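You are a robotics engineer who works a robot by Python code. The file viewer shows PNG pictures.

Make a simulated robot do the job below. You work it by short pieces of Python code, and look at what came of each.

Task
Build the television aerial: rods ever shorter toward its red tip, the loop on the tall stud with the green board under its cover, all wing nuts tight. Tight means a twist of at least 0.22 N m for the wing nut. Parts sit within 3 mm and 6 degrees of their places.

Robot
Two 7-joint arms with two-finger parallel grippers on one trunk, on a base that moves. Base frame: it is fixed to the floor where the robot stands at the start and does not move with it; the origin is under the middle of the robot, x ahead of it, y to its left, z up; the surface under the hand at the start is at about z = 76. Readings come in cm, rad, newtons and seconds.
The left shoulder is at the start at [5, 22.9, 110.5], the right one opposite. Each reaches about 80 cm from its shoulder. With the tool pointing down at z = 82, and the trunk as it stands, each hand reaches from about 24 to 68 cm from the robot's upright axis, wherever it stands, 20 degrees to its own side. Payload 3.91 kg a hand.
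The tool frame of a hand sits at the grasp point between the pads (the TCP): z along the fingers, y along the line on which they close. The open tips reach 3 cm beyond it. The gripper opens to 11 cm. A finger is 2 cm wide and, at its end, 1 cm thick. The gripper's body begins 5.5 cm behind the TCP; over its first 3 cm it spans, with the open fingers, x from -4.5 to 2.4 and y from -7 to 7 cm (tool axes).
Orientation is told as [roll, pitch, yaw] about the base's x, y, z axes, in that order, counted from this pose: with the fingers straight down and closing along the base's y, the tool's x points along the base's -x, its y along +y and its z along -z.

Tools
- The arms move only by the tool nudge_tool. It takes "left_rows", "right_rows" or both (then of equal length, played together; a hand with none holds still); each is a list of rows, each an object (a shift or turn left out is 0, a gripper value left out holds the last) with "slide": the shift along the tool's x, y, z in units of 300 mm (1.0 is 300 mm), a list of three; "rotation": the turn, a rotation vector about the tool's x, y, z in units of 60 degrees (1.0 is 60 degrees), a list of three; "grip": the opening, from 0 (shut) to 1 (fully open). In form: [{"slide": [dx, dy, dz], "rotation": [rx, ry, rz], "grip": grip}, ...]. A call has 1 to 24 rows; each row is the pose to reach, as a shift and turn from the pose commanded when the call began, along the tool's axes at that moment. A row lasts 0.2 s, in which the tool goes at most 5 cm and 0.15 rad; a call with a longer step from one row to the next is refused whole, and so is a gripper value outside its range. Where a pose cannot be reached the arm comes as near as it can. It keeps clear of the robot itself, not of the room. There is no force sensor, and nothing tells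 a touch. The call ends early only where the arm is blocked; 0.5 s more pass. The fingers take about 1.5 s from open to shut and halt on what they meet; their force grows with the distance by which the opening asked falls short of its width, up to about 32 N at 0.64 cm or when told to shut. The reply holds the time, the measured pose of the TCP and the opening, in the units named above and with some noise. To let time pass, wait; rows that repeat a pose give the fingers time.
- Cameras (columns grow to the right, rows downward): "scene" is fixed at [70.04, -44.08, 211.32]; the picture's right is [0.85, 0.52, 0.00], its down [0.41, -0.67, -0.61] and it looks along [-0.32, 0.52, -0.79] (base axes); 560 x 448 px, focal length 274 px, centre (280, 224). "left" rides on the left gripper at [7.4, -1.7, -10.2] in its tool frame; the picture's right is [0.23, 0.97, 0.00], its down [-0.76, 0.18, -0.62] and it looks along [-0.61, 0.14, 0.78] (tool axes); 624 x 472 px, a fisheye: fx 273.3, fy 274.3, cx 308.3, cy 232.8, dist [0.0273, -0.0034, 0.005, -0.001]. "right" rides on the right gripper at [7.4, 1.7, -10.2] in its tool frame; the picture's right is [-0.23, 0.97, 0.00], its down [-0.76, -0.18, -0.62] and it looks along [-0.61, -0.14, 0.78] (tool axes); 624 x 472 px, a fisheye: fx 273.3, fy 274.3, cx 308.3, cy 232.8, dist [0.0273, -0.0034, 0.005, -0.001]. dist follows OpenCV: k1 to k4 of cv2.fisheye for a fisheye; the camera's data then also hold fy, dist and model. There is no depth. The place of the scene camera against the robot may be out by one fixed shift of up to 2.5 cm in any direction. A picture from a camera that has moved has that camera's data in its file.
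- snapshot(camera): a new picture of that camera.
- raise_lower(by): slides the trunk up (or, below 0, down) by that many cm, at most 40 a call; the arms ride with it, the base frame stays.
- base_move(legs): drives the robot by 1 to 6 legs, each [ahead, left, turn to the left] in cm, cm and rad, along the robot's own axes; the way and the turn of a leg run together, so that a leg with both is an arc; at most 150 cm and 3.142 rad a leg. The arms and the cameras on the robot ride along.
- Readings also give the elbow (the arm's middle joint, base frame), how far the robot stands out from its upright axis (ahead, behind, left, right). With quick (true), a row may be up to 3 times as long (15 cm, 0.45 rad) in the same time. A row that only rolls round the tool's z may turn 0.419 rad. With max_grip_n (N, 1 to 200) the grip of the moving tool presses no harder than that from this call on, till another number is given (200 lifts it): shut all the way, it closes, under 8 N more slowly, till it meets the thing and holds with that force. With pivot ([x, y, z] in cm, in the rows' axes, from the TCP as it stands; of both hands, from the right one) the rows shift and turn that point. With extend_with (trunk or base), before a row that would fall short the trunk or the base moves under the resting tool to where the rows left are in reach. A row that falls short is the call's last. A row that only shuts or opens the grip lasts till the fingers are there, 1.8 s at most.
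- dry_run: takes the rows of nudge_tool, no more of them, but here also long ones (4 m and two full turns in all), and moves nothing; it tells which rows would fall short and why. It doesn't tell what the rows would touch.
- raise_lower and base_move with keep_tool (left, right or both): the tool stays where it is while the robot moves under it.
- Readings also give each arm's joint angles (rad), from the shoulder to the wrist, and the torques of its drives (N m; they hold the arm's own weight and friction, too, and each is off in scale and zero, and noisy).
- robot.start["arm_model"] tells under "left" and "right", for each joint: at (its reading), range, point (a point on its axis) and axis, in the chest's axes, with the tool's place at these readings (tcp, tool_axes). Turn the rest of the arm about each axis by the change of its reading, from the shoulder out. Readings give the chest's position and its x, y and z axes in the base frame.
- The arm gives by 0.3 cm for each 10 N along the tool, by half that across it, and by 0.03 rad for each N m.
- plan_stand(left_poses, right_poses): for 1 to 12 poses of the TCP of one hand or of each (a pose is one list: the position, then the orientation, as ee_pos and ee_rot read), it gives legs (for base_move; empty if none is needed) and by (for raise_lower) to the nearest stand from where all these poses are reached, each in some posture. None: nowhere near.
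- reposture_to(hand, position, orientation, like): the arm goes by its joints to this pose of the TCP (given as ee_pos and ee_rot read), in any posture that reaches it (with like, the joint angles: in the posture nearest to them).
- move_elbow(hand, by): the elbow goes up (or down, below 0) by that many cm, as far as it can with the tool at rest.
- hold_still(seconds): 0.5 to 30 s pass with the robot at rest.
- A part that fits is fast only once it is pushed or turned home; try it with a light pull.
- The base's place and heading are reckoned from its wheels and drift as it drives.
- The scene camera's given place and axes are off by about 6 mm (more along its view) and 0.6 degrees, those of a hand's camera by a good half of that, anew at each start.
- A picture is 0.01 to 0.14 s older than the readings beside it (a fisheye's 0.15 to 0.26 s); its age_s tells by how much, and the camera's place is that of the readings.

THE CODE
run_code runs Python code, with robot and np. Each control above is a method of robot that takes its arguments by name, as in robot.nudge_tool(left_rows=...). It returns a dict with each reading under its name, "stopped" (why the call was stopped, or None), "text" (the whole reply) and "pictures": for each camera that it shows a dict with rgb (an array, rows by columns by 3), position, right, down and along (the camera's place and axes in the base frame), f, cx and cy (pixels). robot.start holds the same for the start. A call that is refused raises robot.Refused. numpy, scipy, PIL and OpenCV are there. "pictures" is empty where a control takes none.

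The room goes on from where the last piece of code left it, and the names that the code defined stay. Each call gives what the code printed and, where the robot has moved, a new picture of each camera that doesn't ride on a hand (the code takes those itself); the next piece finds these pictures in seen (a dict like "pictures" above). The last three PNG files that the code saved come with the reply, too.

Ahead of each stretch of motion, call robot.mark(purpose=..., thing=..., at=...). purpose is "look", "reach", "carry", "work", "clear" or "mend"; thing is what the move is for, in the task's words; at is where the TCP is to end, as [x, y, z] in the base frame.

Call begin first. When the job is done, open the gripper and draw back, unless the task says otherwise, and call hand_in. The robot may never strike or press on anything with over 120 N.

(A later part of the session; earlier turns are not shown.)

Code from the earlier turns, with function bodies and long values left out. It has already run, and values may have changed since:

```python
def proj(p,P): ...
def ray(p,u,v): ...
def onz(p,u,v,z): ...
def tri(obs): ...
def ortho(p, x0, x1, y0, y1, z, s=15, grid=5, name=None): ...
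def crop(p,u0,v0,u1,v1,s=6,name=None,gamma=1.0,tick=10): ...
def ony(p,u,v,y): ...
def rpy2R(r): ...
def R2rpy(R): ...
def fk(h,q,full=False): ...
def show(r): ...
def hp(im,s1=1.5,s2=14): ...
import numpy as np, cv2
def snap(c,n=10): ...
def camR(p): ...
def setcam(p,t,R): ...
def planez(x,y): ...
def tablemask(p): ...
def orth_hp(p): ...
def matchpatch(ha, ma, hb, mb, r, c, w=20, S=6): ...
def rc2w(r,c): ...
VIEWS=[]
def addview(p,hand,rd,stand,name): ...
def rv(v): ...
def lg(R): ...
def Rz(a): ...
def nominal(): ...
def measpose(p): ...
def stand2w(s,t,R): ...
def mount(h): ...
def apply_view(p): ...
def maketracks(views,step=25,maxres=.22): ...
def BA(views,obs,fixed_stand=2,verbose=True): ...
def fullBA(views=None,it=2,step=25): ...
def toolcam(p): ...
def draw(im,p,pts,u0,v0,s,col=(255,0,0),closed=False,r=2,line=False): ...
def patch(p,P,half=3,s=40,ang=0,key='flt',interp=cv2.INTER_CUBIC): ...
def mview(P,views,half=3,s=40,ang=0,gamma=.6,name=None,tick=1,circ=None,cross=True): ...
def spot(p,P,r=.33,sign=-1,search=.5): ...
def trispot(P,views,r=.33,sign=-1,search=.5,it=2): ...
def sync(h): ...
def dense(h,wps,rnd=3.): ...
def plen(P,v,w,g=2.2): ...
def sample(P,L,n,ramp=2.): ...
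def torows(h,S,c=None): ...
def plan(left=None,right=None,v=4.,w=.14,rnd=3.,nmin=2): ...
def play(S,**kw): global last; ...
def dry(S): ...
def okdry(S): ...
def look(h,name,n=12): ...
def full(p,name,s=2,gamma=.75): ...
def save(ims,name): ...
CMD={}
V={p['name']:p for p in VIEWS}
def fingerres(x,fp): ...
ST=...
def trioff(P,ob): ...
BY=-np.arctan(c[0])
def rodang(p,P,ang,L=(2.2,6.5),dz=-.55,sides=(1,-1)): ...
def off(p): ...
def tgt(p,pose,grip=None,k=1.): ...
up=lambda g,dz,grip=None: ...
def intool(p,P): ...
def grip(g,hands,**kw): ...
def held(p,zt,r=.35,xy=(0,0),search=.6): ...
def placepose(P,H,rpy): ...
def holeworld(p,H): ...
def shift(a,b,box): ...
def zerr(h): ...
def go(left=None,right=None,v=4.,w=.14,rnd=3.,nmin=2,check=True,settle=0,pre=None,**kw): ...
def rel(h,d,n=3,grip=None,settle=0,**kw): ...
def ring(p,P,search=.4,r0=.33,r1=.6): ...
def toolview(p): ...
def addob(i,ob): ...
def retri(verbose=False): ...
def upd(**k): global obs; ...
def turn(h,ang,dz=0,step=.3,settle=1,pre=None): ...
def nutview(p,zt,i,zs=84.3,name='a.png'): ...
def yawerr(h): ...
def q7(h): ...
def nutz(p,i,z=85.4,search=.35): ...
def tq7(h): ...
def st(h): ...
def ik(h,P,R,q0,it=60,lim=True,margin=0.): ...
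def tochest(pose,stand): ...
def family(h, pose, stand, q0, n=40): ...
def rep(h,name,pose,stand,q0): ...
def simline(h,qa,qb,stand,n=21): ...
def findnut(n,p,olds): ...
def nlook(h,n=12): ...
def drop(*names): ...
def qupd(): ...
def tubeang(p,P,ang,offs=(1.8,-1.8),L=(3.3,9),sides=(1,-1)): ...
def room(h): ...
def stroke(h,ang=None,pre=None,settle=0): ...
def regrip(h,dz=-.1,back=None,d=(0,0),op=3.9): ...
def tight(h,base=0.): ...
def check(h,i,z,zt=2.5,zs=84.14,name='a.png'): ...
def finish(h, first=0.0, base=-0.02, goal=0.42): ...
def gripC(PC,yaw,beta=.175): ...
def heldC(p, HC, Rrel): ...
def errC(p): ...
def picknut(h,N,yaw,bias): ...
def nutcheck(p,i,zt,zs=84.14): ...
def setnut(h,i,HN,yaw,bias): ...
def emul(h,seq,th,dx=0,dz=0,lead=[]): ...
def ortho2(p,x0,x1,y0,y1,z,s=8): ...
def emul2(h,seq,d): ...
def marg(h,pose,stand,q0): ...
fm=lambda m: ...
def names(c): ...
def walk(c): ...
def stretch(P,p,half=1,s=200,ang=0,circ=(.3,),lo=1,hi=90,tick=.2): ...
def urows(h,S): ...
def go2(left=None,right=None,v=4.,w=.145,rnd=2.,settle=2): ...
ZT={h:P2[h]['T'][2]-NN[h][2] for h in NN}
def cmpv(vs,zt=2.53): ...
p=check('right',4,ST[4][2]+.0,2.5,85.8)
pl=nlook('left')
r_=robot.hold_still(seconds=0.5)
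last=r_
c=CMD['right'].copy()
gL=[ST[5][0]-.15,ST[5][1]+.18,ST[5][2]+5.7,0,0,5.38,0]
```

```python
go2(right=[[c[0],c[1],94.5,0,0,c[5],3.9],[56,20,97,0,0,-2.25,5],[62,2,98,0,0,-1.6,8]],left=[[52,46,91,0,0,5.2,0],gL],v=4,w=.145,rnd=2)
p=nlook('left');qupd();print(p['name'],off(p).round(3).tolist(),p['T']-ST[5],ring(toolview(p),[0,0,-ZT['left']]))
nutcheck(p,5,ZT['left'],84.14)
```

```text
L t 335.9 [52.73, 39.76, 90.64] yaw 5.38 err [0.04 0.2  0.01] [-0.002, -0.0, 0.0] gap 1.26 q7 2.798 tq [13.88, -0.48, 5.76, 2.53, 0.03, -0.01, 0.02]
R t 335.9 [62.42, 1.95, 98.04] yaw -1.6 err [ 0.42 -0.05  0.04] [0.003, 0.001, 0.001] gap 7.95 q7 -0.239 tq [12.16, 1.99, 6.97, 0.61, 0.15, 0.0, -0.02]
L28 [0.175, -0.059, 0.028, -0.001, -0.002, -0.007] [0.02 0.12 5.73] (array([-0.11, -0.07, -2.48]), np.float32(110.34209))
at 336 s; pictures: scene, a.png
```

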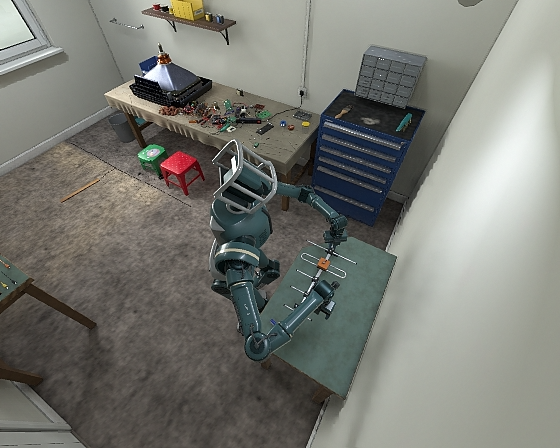

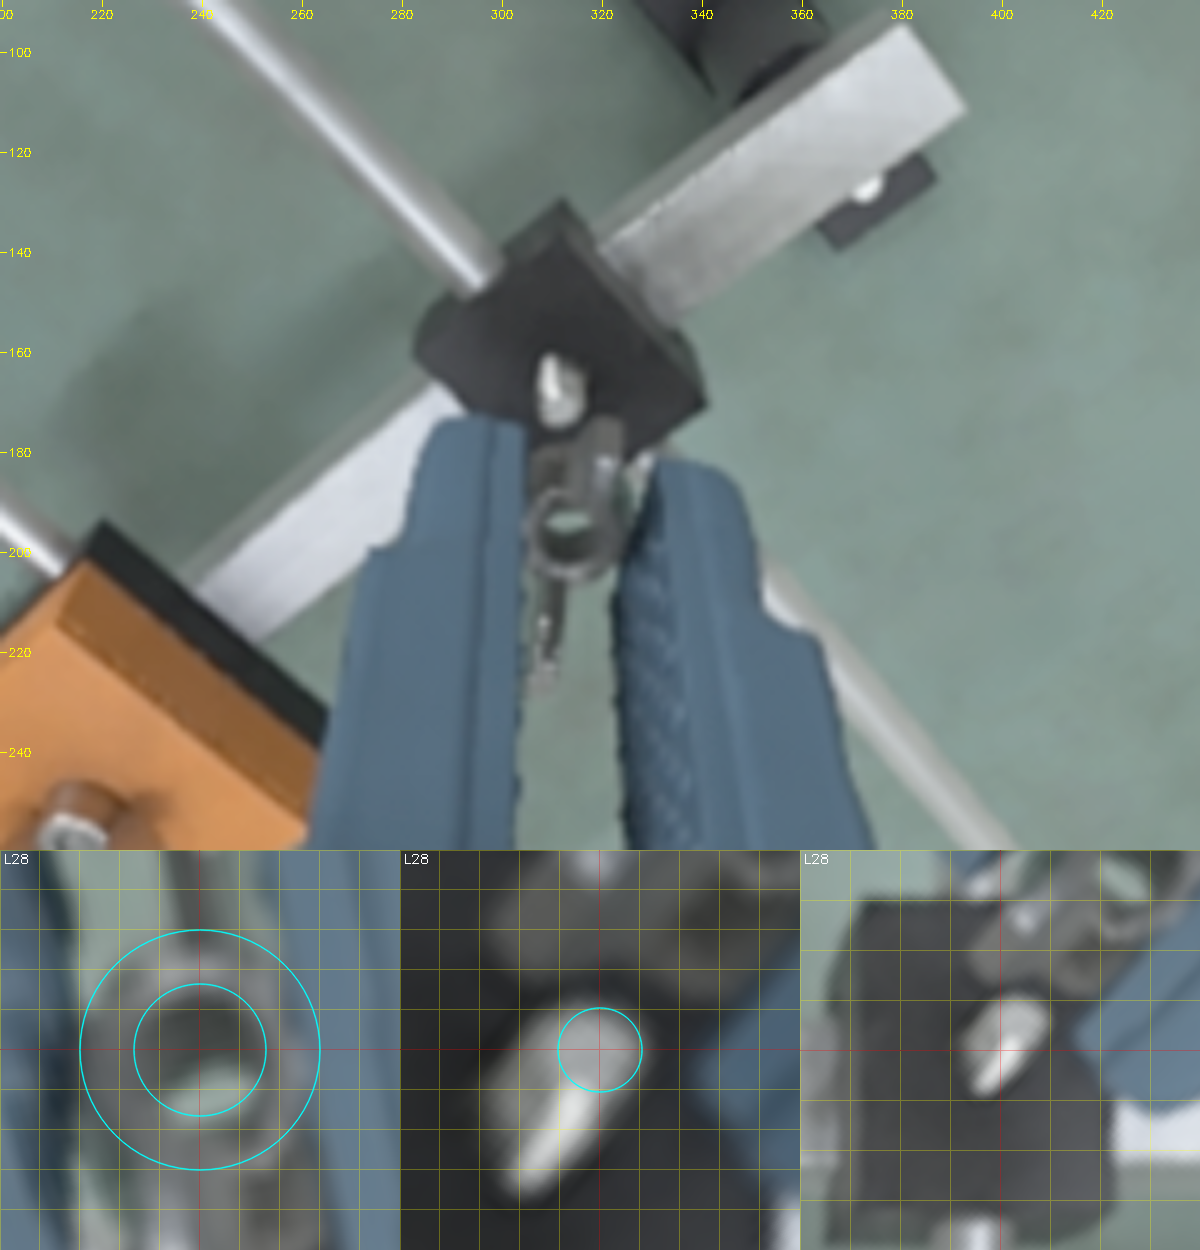

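```python
HL=np.array([.045,0,3.29]);S5=ST[5]+[.015,.005,0]
g=list(placepose([*S5[:2],S5[2]+.25],HL,[0,0,5.49])+np.r_[-.17,.1,-.04,0,0,0])+[0]
go(left=[g],v=1,settle=2)
for k in range(3):
    p=nlook('left');qupd();e=holeworld(p,HL)-S5;print(p['name'],e);VIEWS.pop()
    if np.hypot(*e[:2])<.07: break
    rel('left',[-e[0]*.75,-e[1]*.75,min(0,.15-e[2])],2,settle=2)
cmpv([V['L27'],V['L28'],p],2.48)
```

```text
L t 337.2 [52.39, 39.57, 88.38] yaw 5.49 err [-0.33  0.12 -0.05] [-0.001, 0.004, -0.002] gap 1.26 q7 2.892 tq [13.66, 0.19, 5.78, 3.01, 0.1, 0.04, -0.03]
L29 [-0.11 -0.03  0.2 ]
L t 338.1 [52.39, 39.59, 88.41] yaw 5.49 err [-0.41  0.11  0.03] [-0.001, 0.004, -0.002] gap 1.26 q7 2.892 tq [13.19, -0.08, 5.6, 2.85, 0.05, -0.05, -0.02]
L30 [-0.1  -0.01  0.24]
L t 339.0 [52.62, 39.46, 88.3] yaw 5.49 err [-0.26 -0.02  0.01] [0.001, 0.005, -0.002] gap 1.26 q7 2.889 tq [12.98, -0.25, 5.23, 3.05, 0.11, 0.01, 0.04]
L31 [ 0.   -0.06  0.08]
at 339 s; pictures: scene, a.png
```

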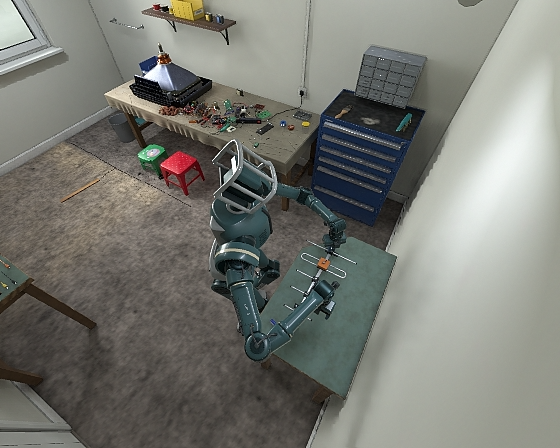

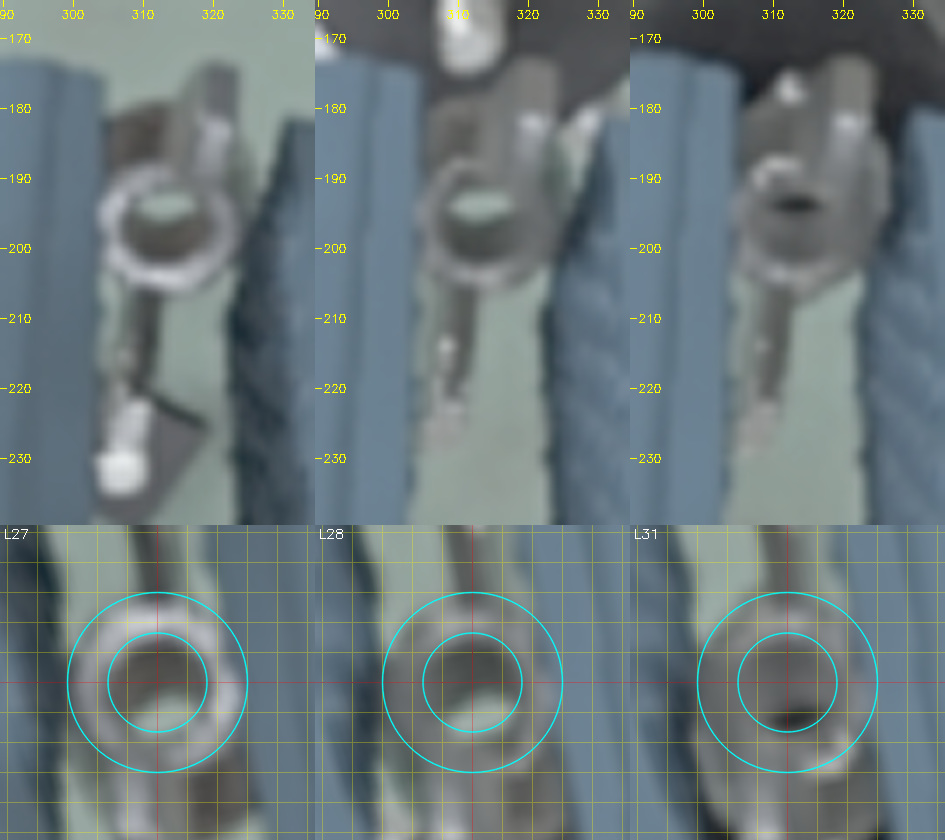

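```python
rel('left',[-.03,.03,-.3],2,settle=2)
p=nlook('left');qupd();e=holeworld(p,HL)-S5;print(p['name'],e,off(p).round(3).tolist());VIEWS.pop()
cmpv([V['L28'],V['L31'],p],2.48)
```

```text
L t 339.9 [52.77, 39.48, 88.17] yaw 5.49 err [-0.08 -0.03  0.18] [0.001, 0.005, -0.002] gap 1.26 q7 2.889 tq [13.25, 0.2, 5.16, 2.87, 0.12, 0.0, 0.0]
L32 [ 0.01 -0.07 -0.12] [0.056, -0.23, 0.108, -0.002, 0.002, -0.008]
at 340 s; pictures: scene, a.png
```

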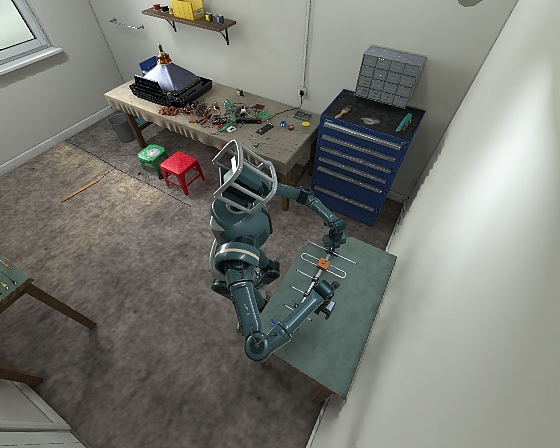

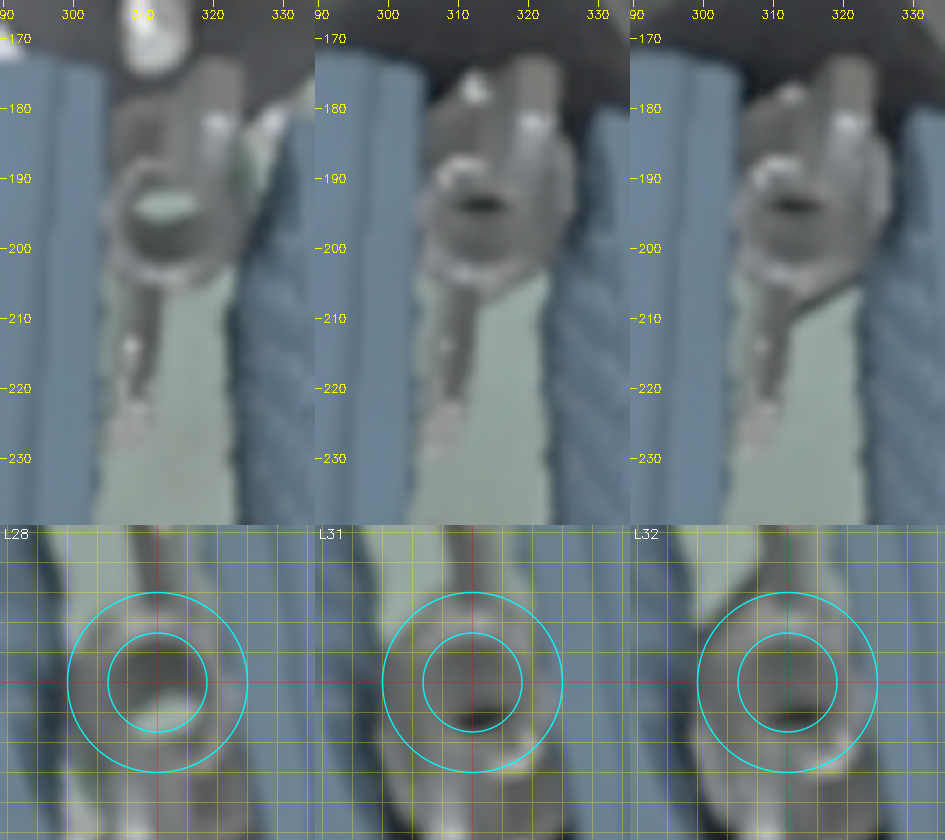

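```python
rel('left',[0,.04,-.33],2,settle=2)
p=nlook('left');qupd();e=holeworld(p,HL)-S5;print(p['name'],e,off(p).round(3).tolist(),nutz(p,5,S5[2]+.4));VIEWS.pop()
cmpv([V['L28'],V['L32'],p],2.48)
```

```text
L t 340.8 [52.74, 39.67, 87.81] yaw 5.49 err [-0.11  0.12  0.15] [-0.001, 0.006, -0.002] gap 1.27 q7 2.882 tq [12.34, 0.27, 4.71, 2.11, -0.4, -0.32, 0.03]
L33 [ 0.    0.02 -0.34] [0.051, -0.175, 0.215, -0.003, 0.001, -0.009] (np.float64(85.265), [-0.015, -0.023], 142)
at 341 s; pictures: scene, a.png
```

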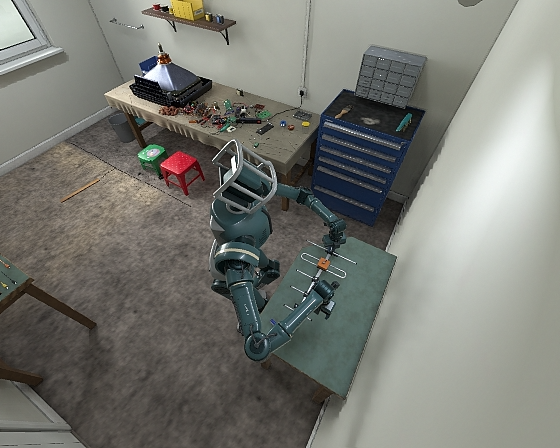

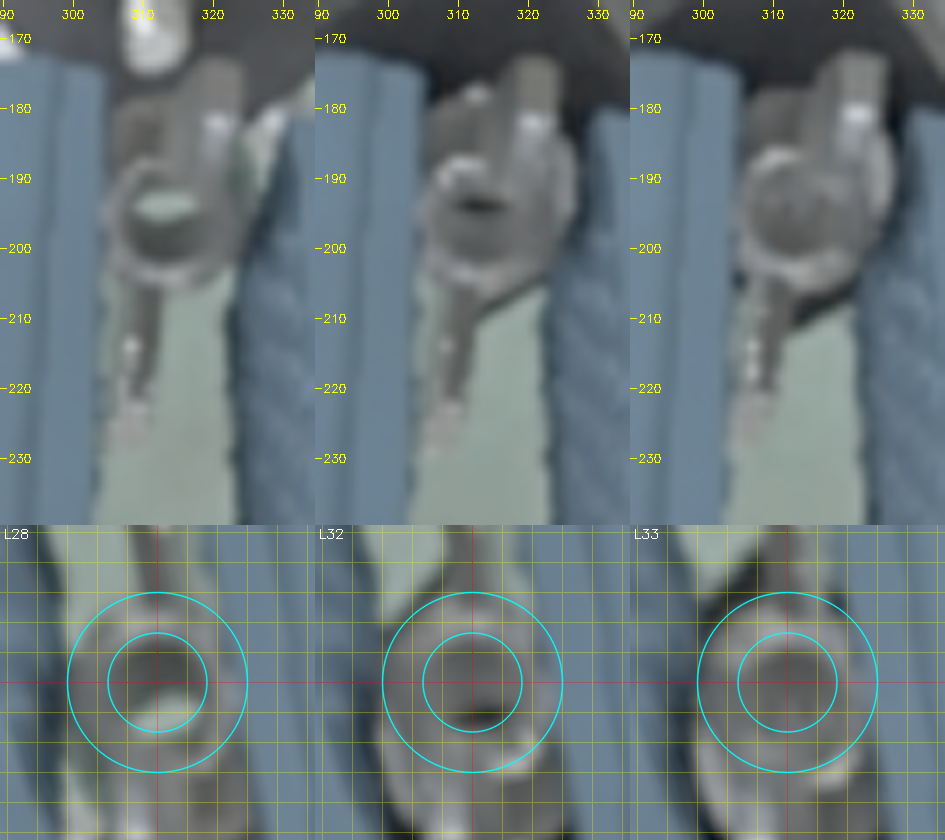

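```python
robot.mark(purpose='work',thing='wing nut',at=[52.8,39.55,87.45])
print(room('left'))
stroke('left',pre=[0,0,-.08],settle=2)
p=check('left',5,ST[5][2]+.3,2.55,84.14);print(tight('left',-.03))
```

```text
5.822
L t 344.7 [52.63, 39.5, 87.66] yaw -0.33 err [-0.22 -0.05  0.08] [0.003, 0.005, 0.002] gap 1.26 q7 -2.8 tq [13.15, -0.8, 6.06, 1.22, 0.17, -0.5, 0.04]
L34 nut (np.float64(85.211), [0.0, 0.001], 137) T-stud [0.06 0.01 2.88]
-0.010000000000000002
at 345 s; pictures: scene, a.png
```

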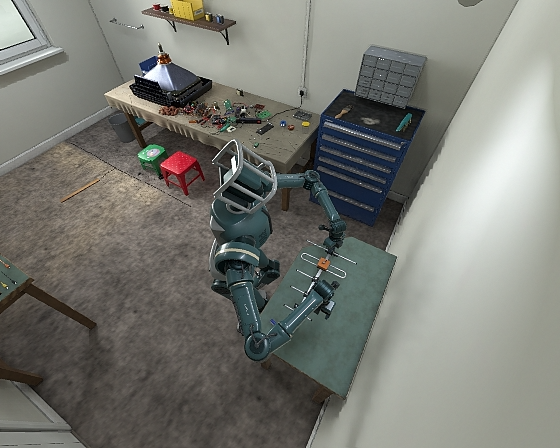

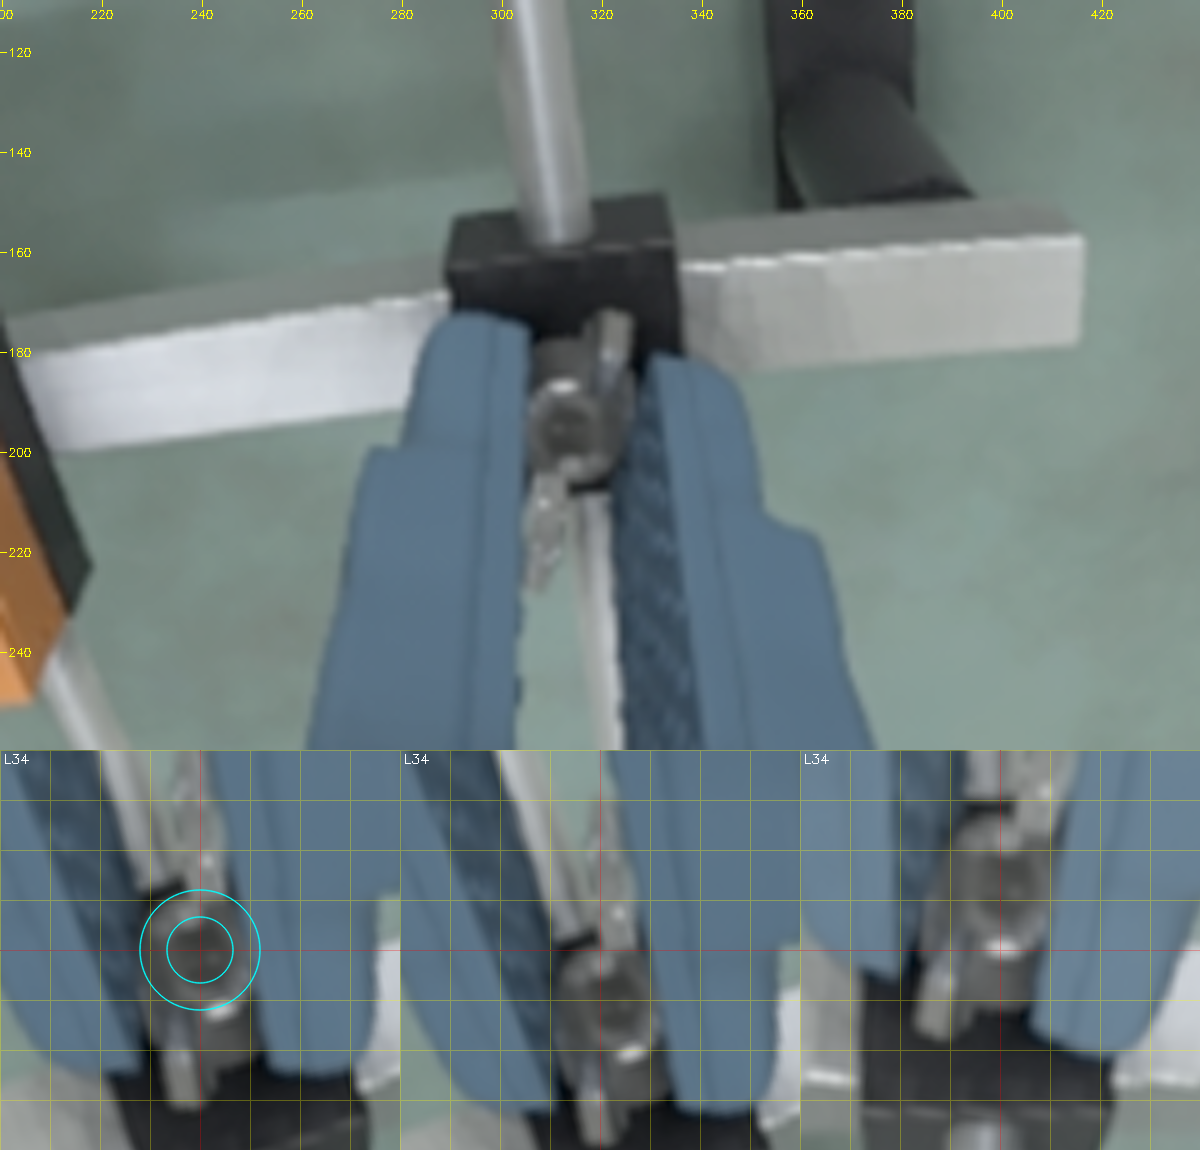

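```python
regrip('left',0.,back=5.86,d=(-.03,0))
assert last['left_finger_gap']<1.6
stroke('left',settle=2)
p=check('left',5,ST[5][2]+.2,2.5,84.14);print(tight('left',-.03))
if tight('left',-.03)<.12 and abs(p['T'][2]-87.62)<.2:
    regrip('left',float(np.clip(87.6-p['T'][2]-.05,-.15,0)),back=5.88)
    assert last['left_finger_gap']<1.6
    stroke('left',settle=2)
    p=check('left',5,ST[5][2]+.1,2.5,84.14);print(tight('left',-.03))
```

```text
L t 350.1 [52.65, 39.58, 87.6] yaw 5.53 err [-0.17  0.03  0.02] [-0.002, -0.002, 0.0] gap 1.3 q7 2.932 tq [13.3, -0.26, 5.8, 2.61, -0.13, -0.09, 0.01]
L t 353.8 [52.78, 39.56, 87.45] yaw -0.34 err [-0.04  0.01 -0.13] [0.002, 0.0, 0.002] gap 1.3 q7 -2.81 tq [14.36, 0.49, 6.62, 0.99, -0.03, -0.05, 0.06]
L35 nut (np.float64(85.095), [0.001, 0.007], 168) T-stud [ 0.06 -0.01  2.6 ]
-0.03
L t 359.2 [52.73, 39.57, 87.48] yaw 5.54 err [-0.09  0.02 -0.1 ] [-0.002, 0.003, 0.005] gap 1.3 q7 2.943 tq [13.47, -0.14, 5.51, 3.0, 0.12, -0.19, -0.03]
L t 363.4 [52.74, 39.65, 87.47] yaw -0.35 err [-0.08  0.1  -0.11] [0.001, 0.002, -0.001] gap 1.29 q7 -2.813 tq [15.44, -1.38, 8.05, 0.79, 0.07, -0.44, 0.04]
L36 nut (np.float64(84.988), [0.003, 0.03], 171) T-stud [0.02 0.02 2.56]
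-0.010000000000000002
at 363 s; pictures: scene, a.png
```

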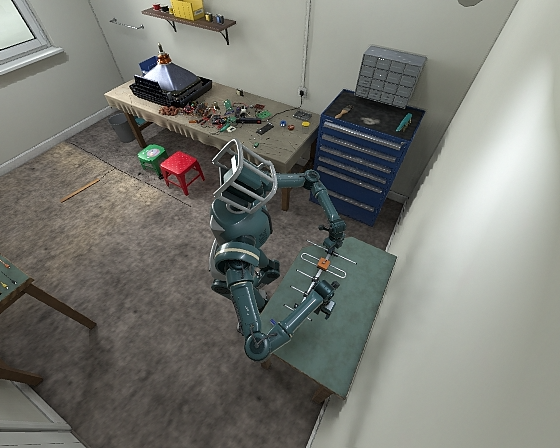

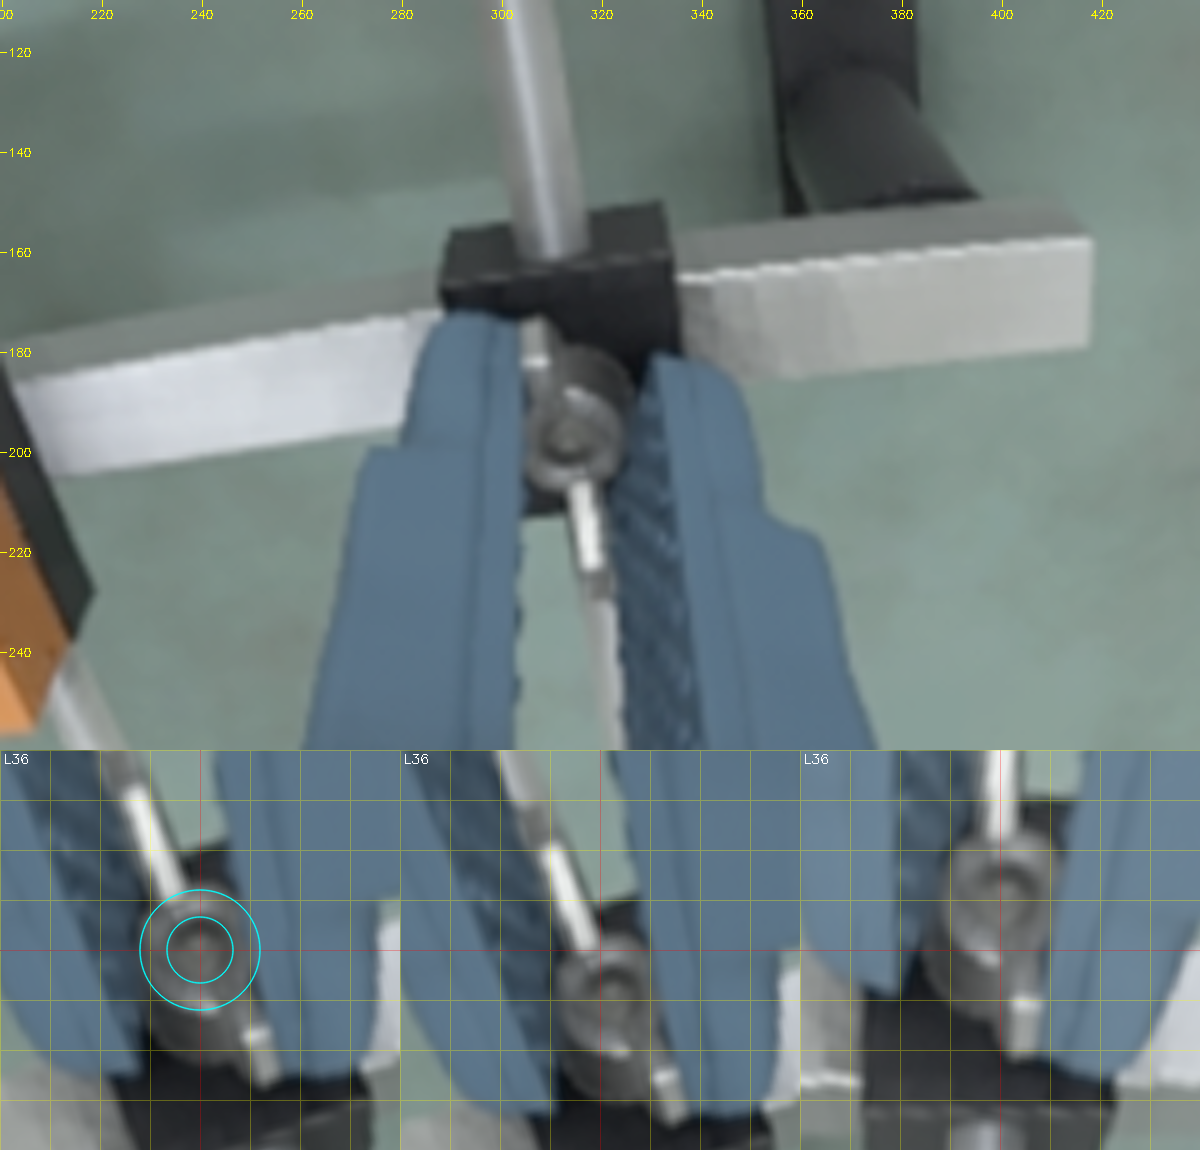

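```python
regrip('left',-.13,back=5.86)
assert last['left_finger_gap']<1.6
done=finish('left',first=4.4,base=-.04,goal=.6);print(done)
p=check('left',5,ST[5][2]+.0,2.5,84.14);print(tight('left',-.04))
```

```text
L t 368.4 [52.77, 39.65, 87.57] yaw 5.51 err [-0.05  0.1   0.12] [-0.002, 0.002, 0.005] gap 1.25 q7 2.929 tq [13.81, -1.83, 5.34, 2.83, 0.29, -0.32, -0.05]
L t 371.2 [52.69, 39.71, 87.39] yaw 1.11 err [-0.13  0.16 -0.06] [0.002, 0.002, 0.001] gap 1.24 q7 -1.363 tq [15.01, -1.55, 7.02, 1.55, 0.3, -0.59, -0.03]
L t 371.9 [52.72, 39.68, 87.39] yaw 0.51 err [-0.1   0.13 -0.06] [-0.001, -0.005, -0.001] gap 1.24 q7 -1.958 tq [14.68, -1.49, 6.67, 1.74, 0.68, -0.02, -0.03]
L t 372.8 [52.64, 39.65, 87.34] yaw -0.09 err [-0.18  0.1  -0.11] [-0.001, 0.001, 0.002] gap 1.24 q7 -2.555 tq [14.6, 0.52, 7.48, 1.29, 0.23, -0.1, -0.08]
L t 373.4 [52.64, 39.63, 87.34] yaw -0.39 err [-0.18  0.08 -0.11] [-0.005, 0.001, -0.004] gap 1.24 q7 -2.861 tq [16.69, 0.13, 8.18, 0.79, 0.0, 0.04, -0.02]
False
L37 nut (np.float64(84.814), [0.01, 0.068], 172) T-stud [0.05 0.04 2.51]
0.06
at 373 s; pictures: scene, a.png
```

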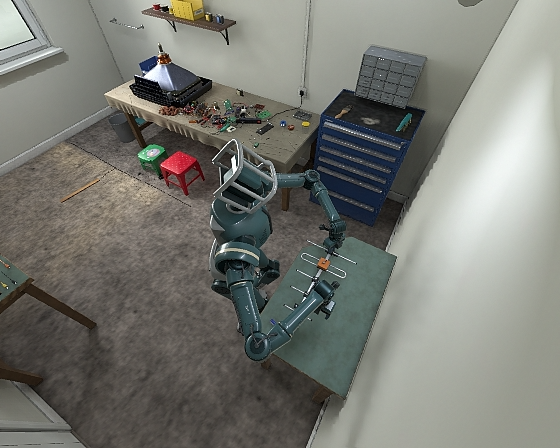

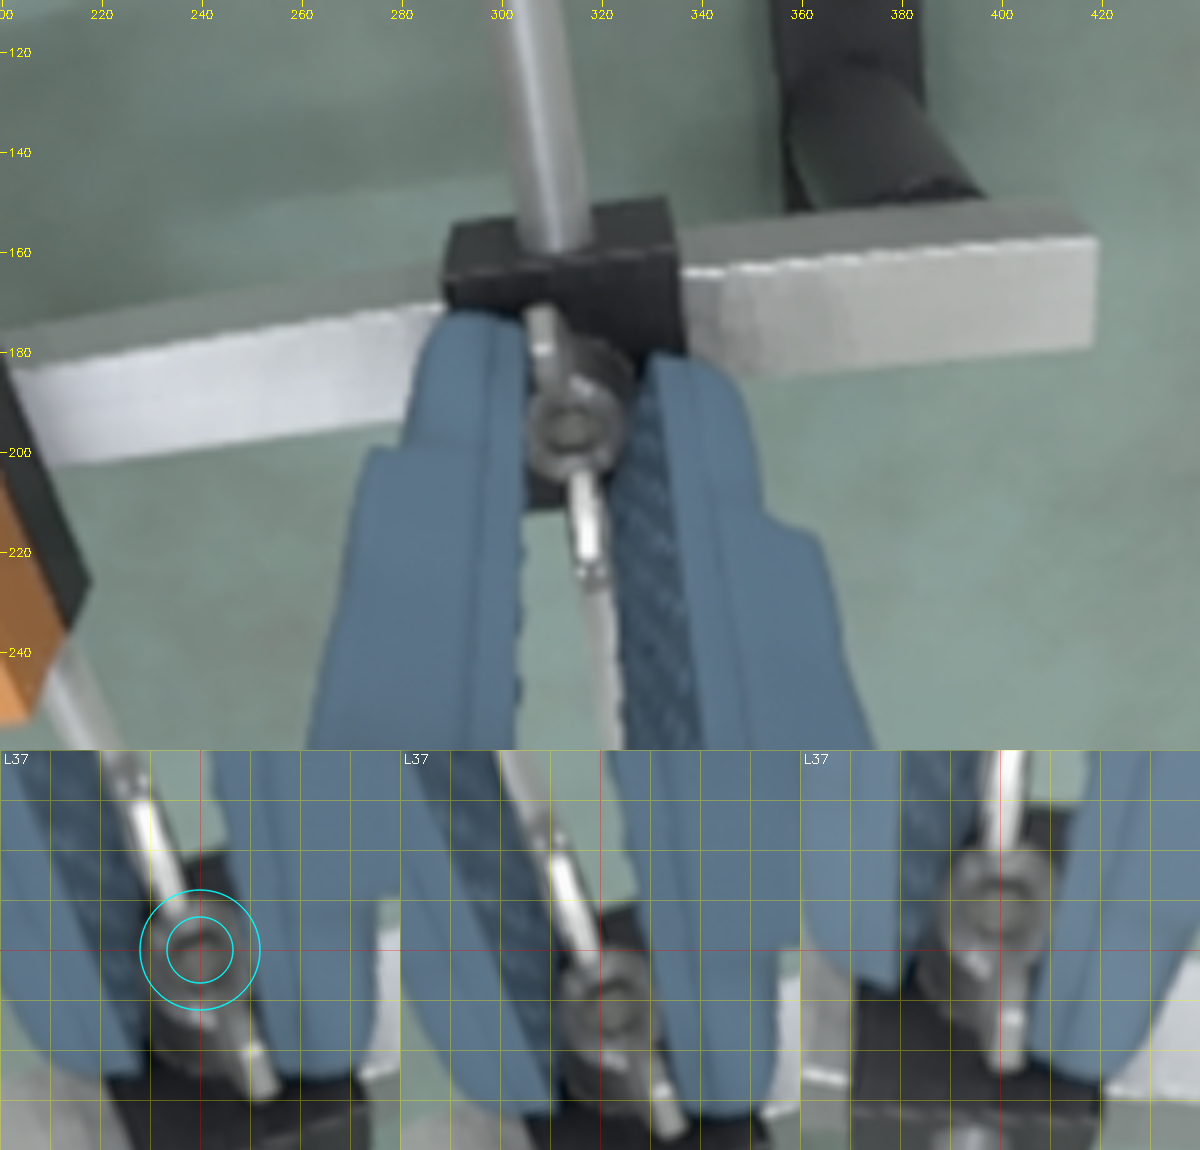

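```python
regrip('left',-.06,back=3.2)
assert last['left_finger_gap']<1.6
done=finish('left',first=0,base=-.02,goal=.6);print(done)
r_=robot.hold_still(seconds=0.5);print(r_['left_joint torques'],r_['left_finger_gap']);last=r_
p=check('left',5,ST[5][2]+.0,2.5,84.14);print(tight('left',-.02))
```

```text
L t 377.4 [52.59, 39.64, 87.3] yaw 2.81 err [-0.23  0.09 -0.09] [-0.004, -0.003, -0.003] gap 1.25 q7 0.307 tq [14.99, 0.59, 7.03, 1.39, -0.18, -0.01, 0.05]
L t 378.4 [52.61, 39.62, 87.4] yaw 2.21 err [-0.21  0.07  0.01] [-0.004, 0.004, -0.0] gap 1.25 q7 -0.281 tq [15.91, 0.25, 7.49, 0.62, -0.41, -0.14, -0.06]
L t 379.1 [52.6, 39.6, 87.44] yaw 1.61 err [-0.22  0.05  0.05] [-0.002, 0.011, 0.007] gap 1.24 q7 -0.866 tq [15.89, -0.12, 7.58, 1.22, -0.34, -0.57, -0.24]
L t 379.7 [52.57, 39.6, 87.44] yaw 1.31 err [-0.25  0.05  0.05] [0.001, 0.004, 0.013] gap 1.27 q7 -1.155 tq [15.54, 0.07, 6.35, 0.9, -0.77, -0.23, -0.41]
L t 380.4 [52.57, 39.61, 87.44] yaw 1.12 err [-0.25  0.06  0.05] [0.0, 0.008, 0.016] gap 1.28 q7 -1.34 tq [15.52, 0.87, 6.75, 0.72, -0.69, -0.32, -0.58]
L t 380.9 [52.56, 39.61, 87.44] yaw 1.02 err [-0.26  0.06  0.05] [0.002, 0.002, 0.021] gap 1.29 q7 -1.431 tq [14.8, 1.07, 6.55, 0.58, -0.76, -0.27, -0.64]
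True
[15.64, 0.44, 6.52, 0.71, -0.78, -0.1, -0.53] 1.29
L38 nut (np.float64(85.0), [-0.041, 0.011], 192) T-stud [-0.01 -0.01  2.55]
0.55
at 381 s; pictures: scene, a.png
```

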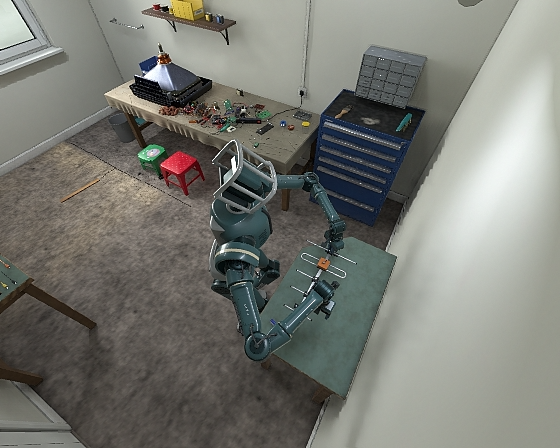

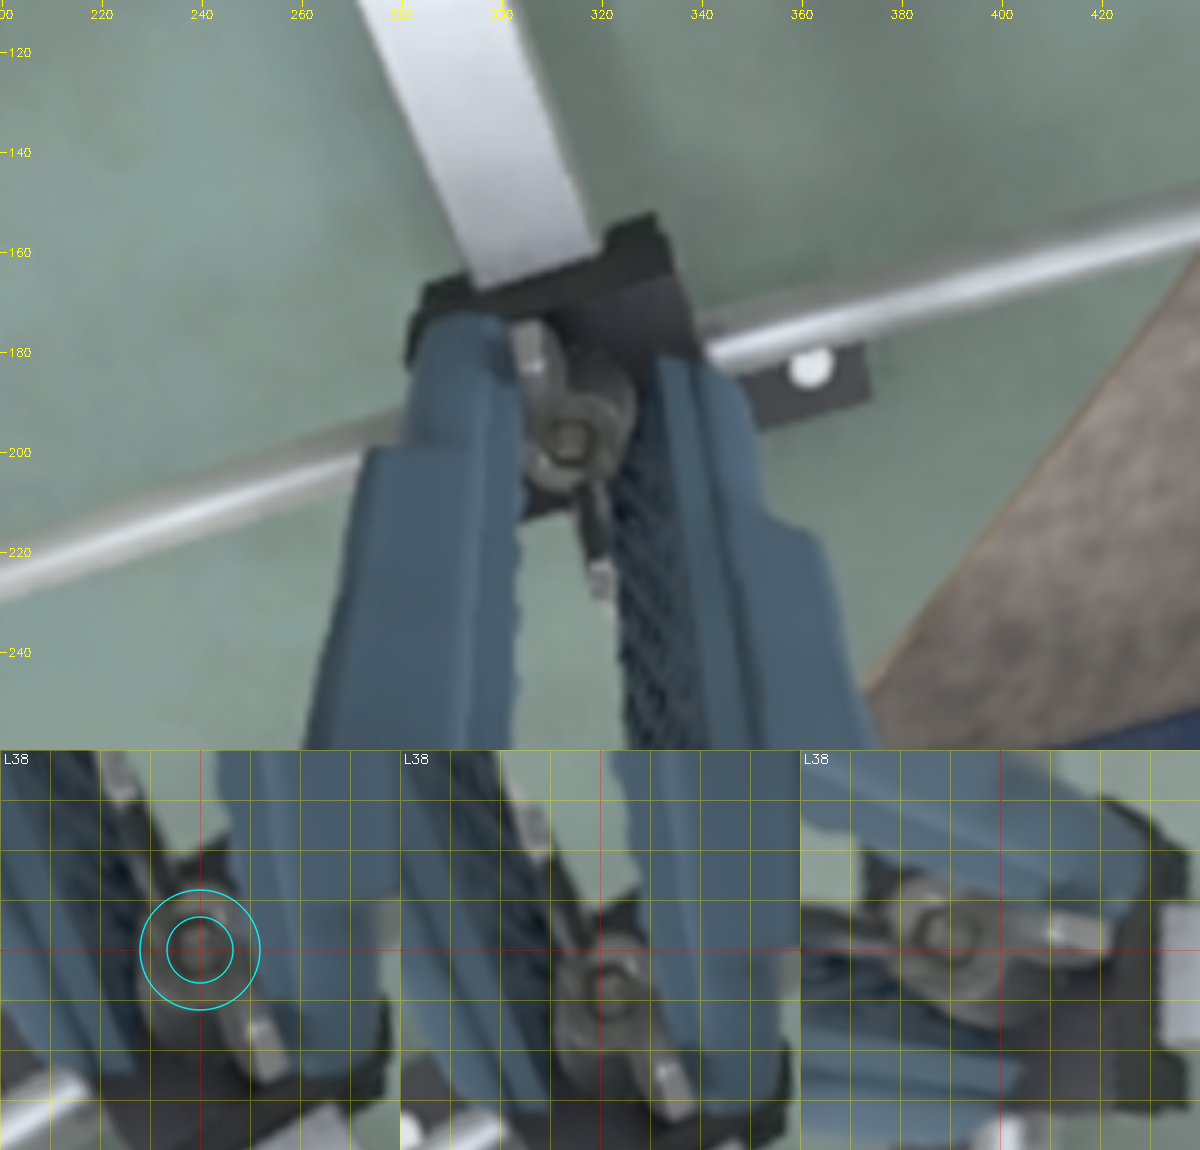

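```python
robot.mark(purpose='clear',thing='wing nut',at=[54,50,100])
c=CMD['left'].copy();c[5]+=.02;c[6]=3.9
W_=[[c[0],c[1],92.5,0,0,c[5],3.9],[54,50,100,0,0,.1,8]]
t_=robot.dry_run(left_rows=torows('left',np.array(W_)))['text'];print(t_);assert 'every row' in t_
play({'left':np.array([c])})
go2(left=W_,v=3,w=.14,rnd=1.5)
pl=nlook('left');pr=nlook('right');qupd()
full(pl,'a.png');full(pr,'b.png')
sc=robot.snapshot(camera='scene')['pictures']['scene']
crop(sc,240,220,410,400,s=6,name='c.png',gamma=.8,tick=50);
```

```text
every row is in reach
L t 382.7 [52.77, 39.69, 87.36] yaw 1.04 err [-0.05  0.14 -0.03] [-0.001, 0.005, 0.002] gap 3.87 q7 -1.433 tq [13.56, -0.1, 6.2, 0.93, 0.03, -0.07, -0.01]
L t 385.7 [53.86, 50.12, 100.19] yaw 0.1 err [-0.14  0.12  0.19] [-0.002, 0.002, 0.003] gap 8.04 q7 -2.655 tq [14.84, 0.38, 6.31, 0.28, 0.06, -0.02, 0.05]
at 386 s; pictures: scene, a.png, b.png, c.png
```

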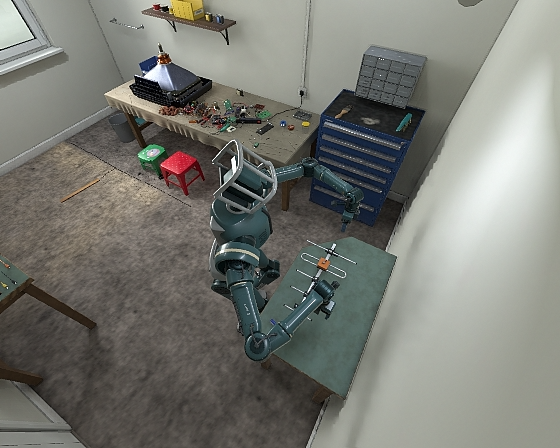

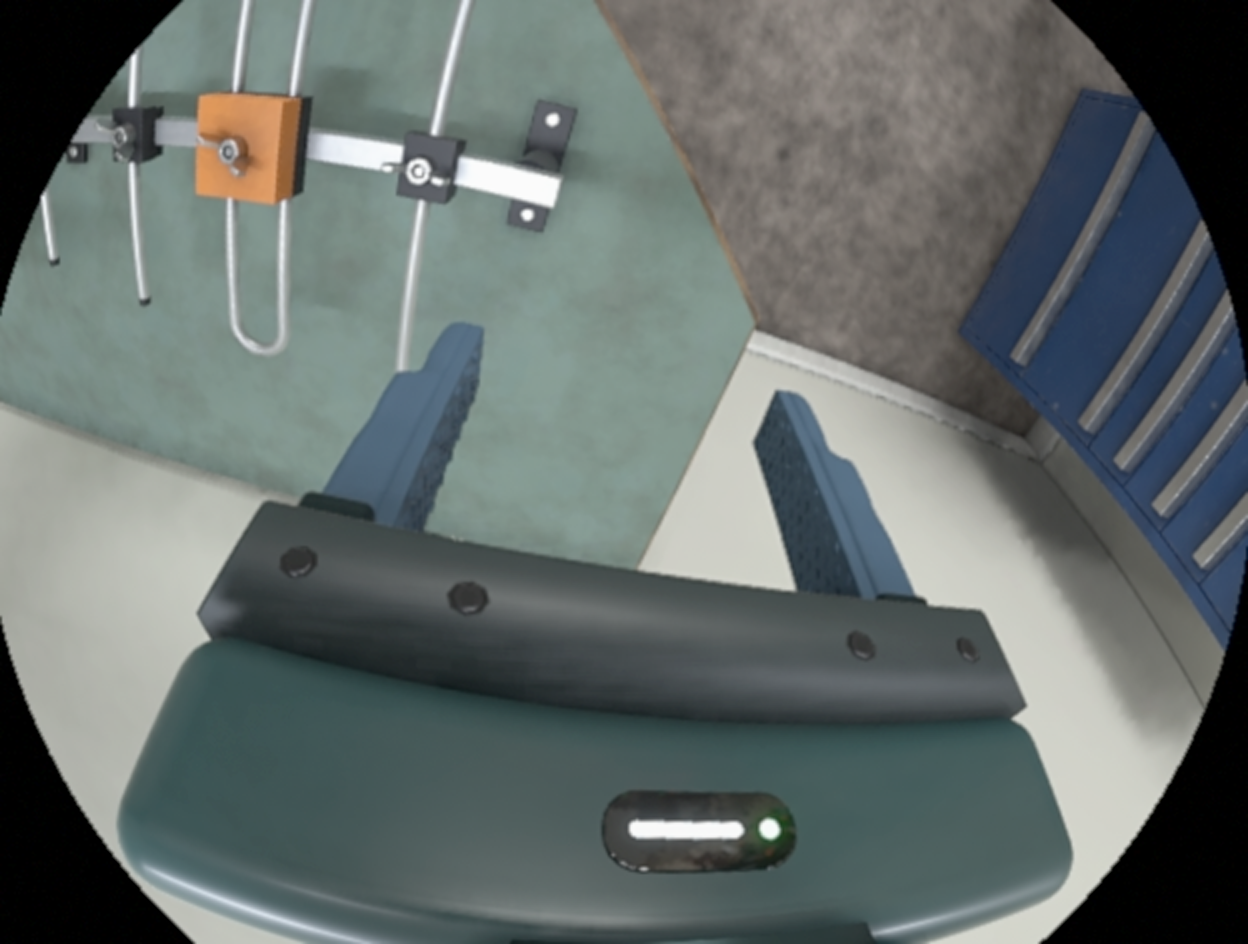

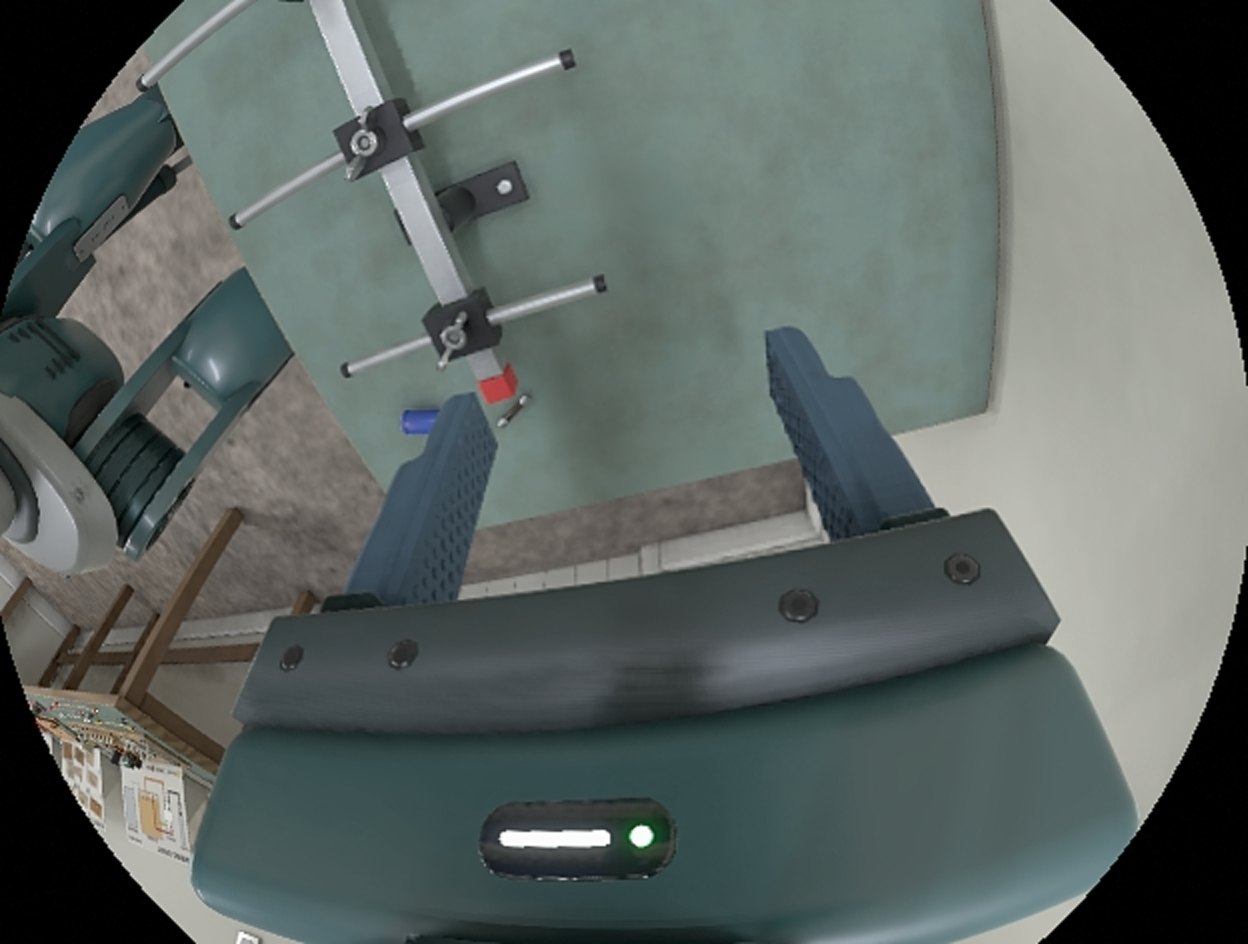

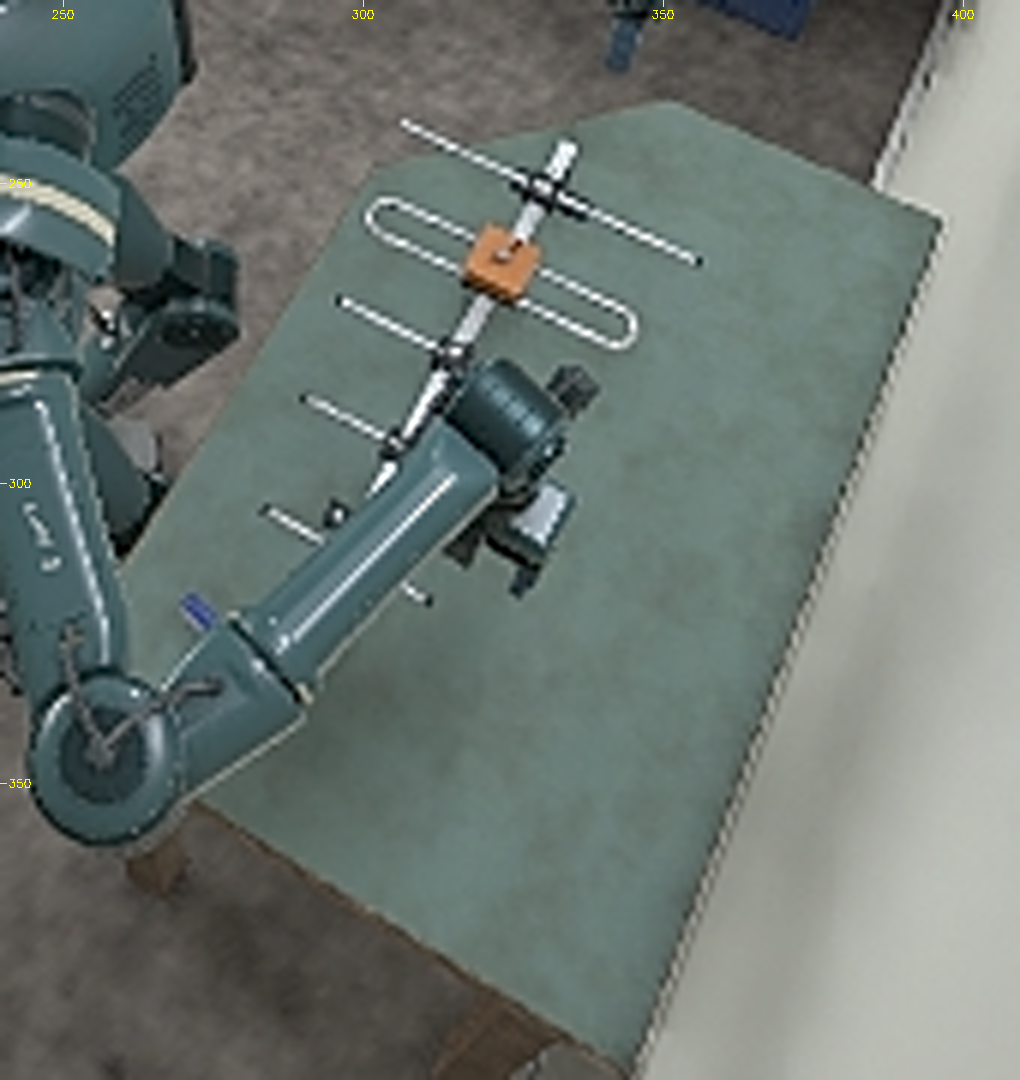

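```python
for i,q_,L_ in ((1,pr,(2.2,6.3)),(2,pr,(2.2,8)),(3,pl,(2.2,6.5)),(5,pl,(2.2,8))):
    try:
        a_,o_,n_,s_=rodang(q_,np.array([*ST[i][:2],84.14]),BY,L=L_);print(i,'deg off square',round(np.degrees(a_-BY),1),'offset',round(o_,2),n_,round(s_,3))
    except Exception as ex: print(i,ex)
save([mview([53.1,30,83.6],[pl],16,26,ang=BY,tick=2,gamma=.8),mview([53.7,6,83.6],[pr],16,26,ang=BY,tick=2,gamma=.8)],'a.png')
save([np.hstack([mview([*ST[4][:2],85.8],[pl],3.4,70,ang=BY,tick=.5,gamma=.7),mview([*ST[5][:2],84.14],[pl],3.4,70,ang=BY,tick=.5,gamma=.6)])],'b.png')
```

```text
1 deg off square -0.3 offset -0.1 34 0.011
2 deg off square 0.1 offset -0.03 48 0.01
3 deg off square 0.2 offset -0.19 32 0.04
5 deg off square -0.2 offset 0.12 48 0.01
at 386 s; pictures: a.png, b.png
```

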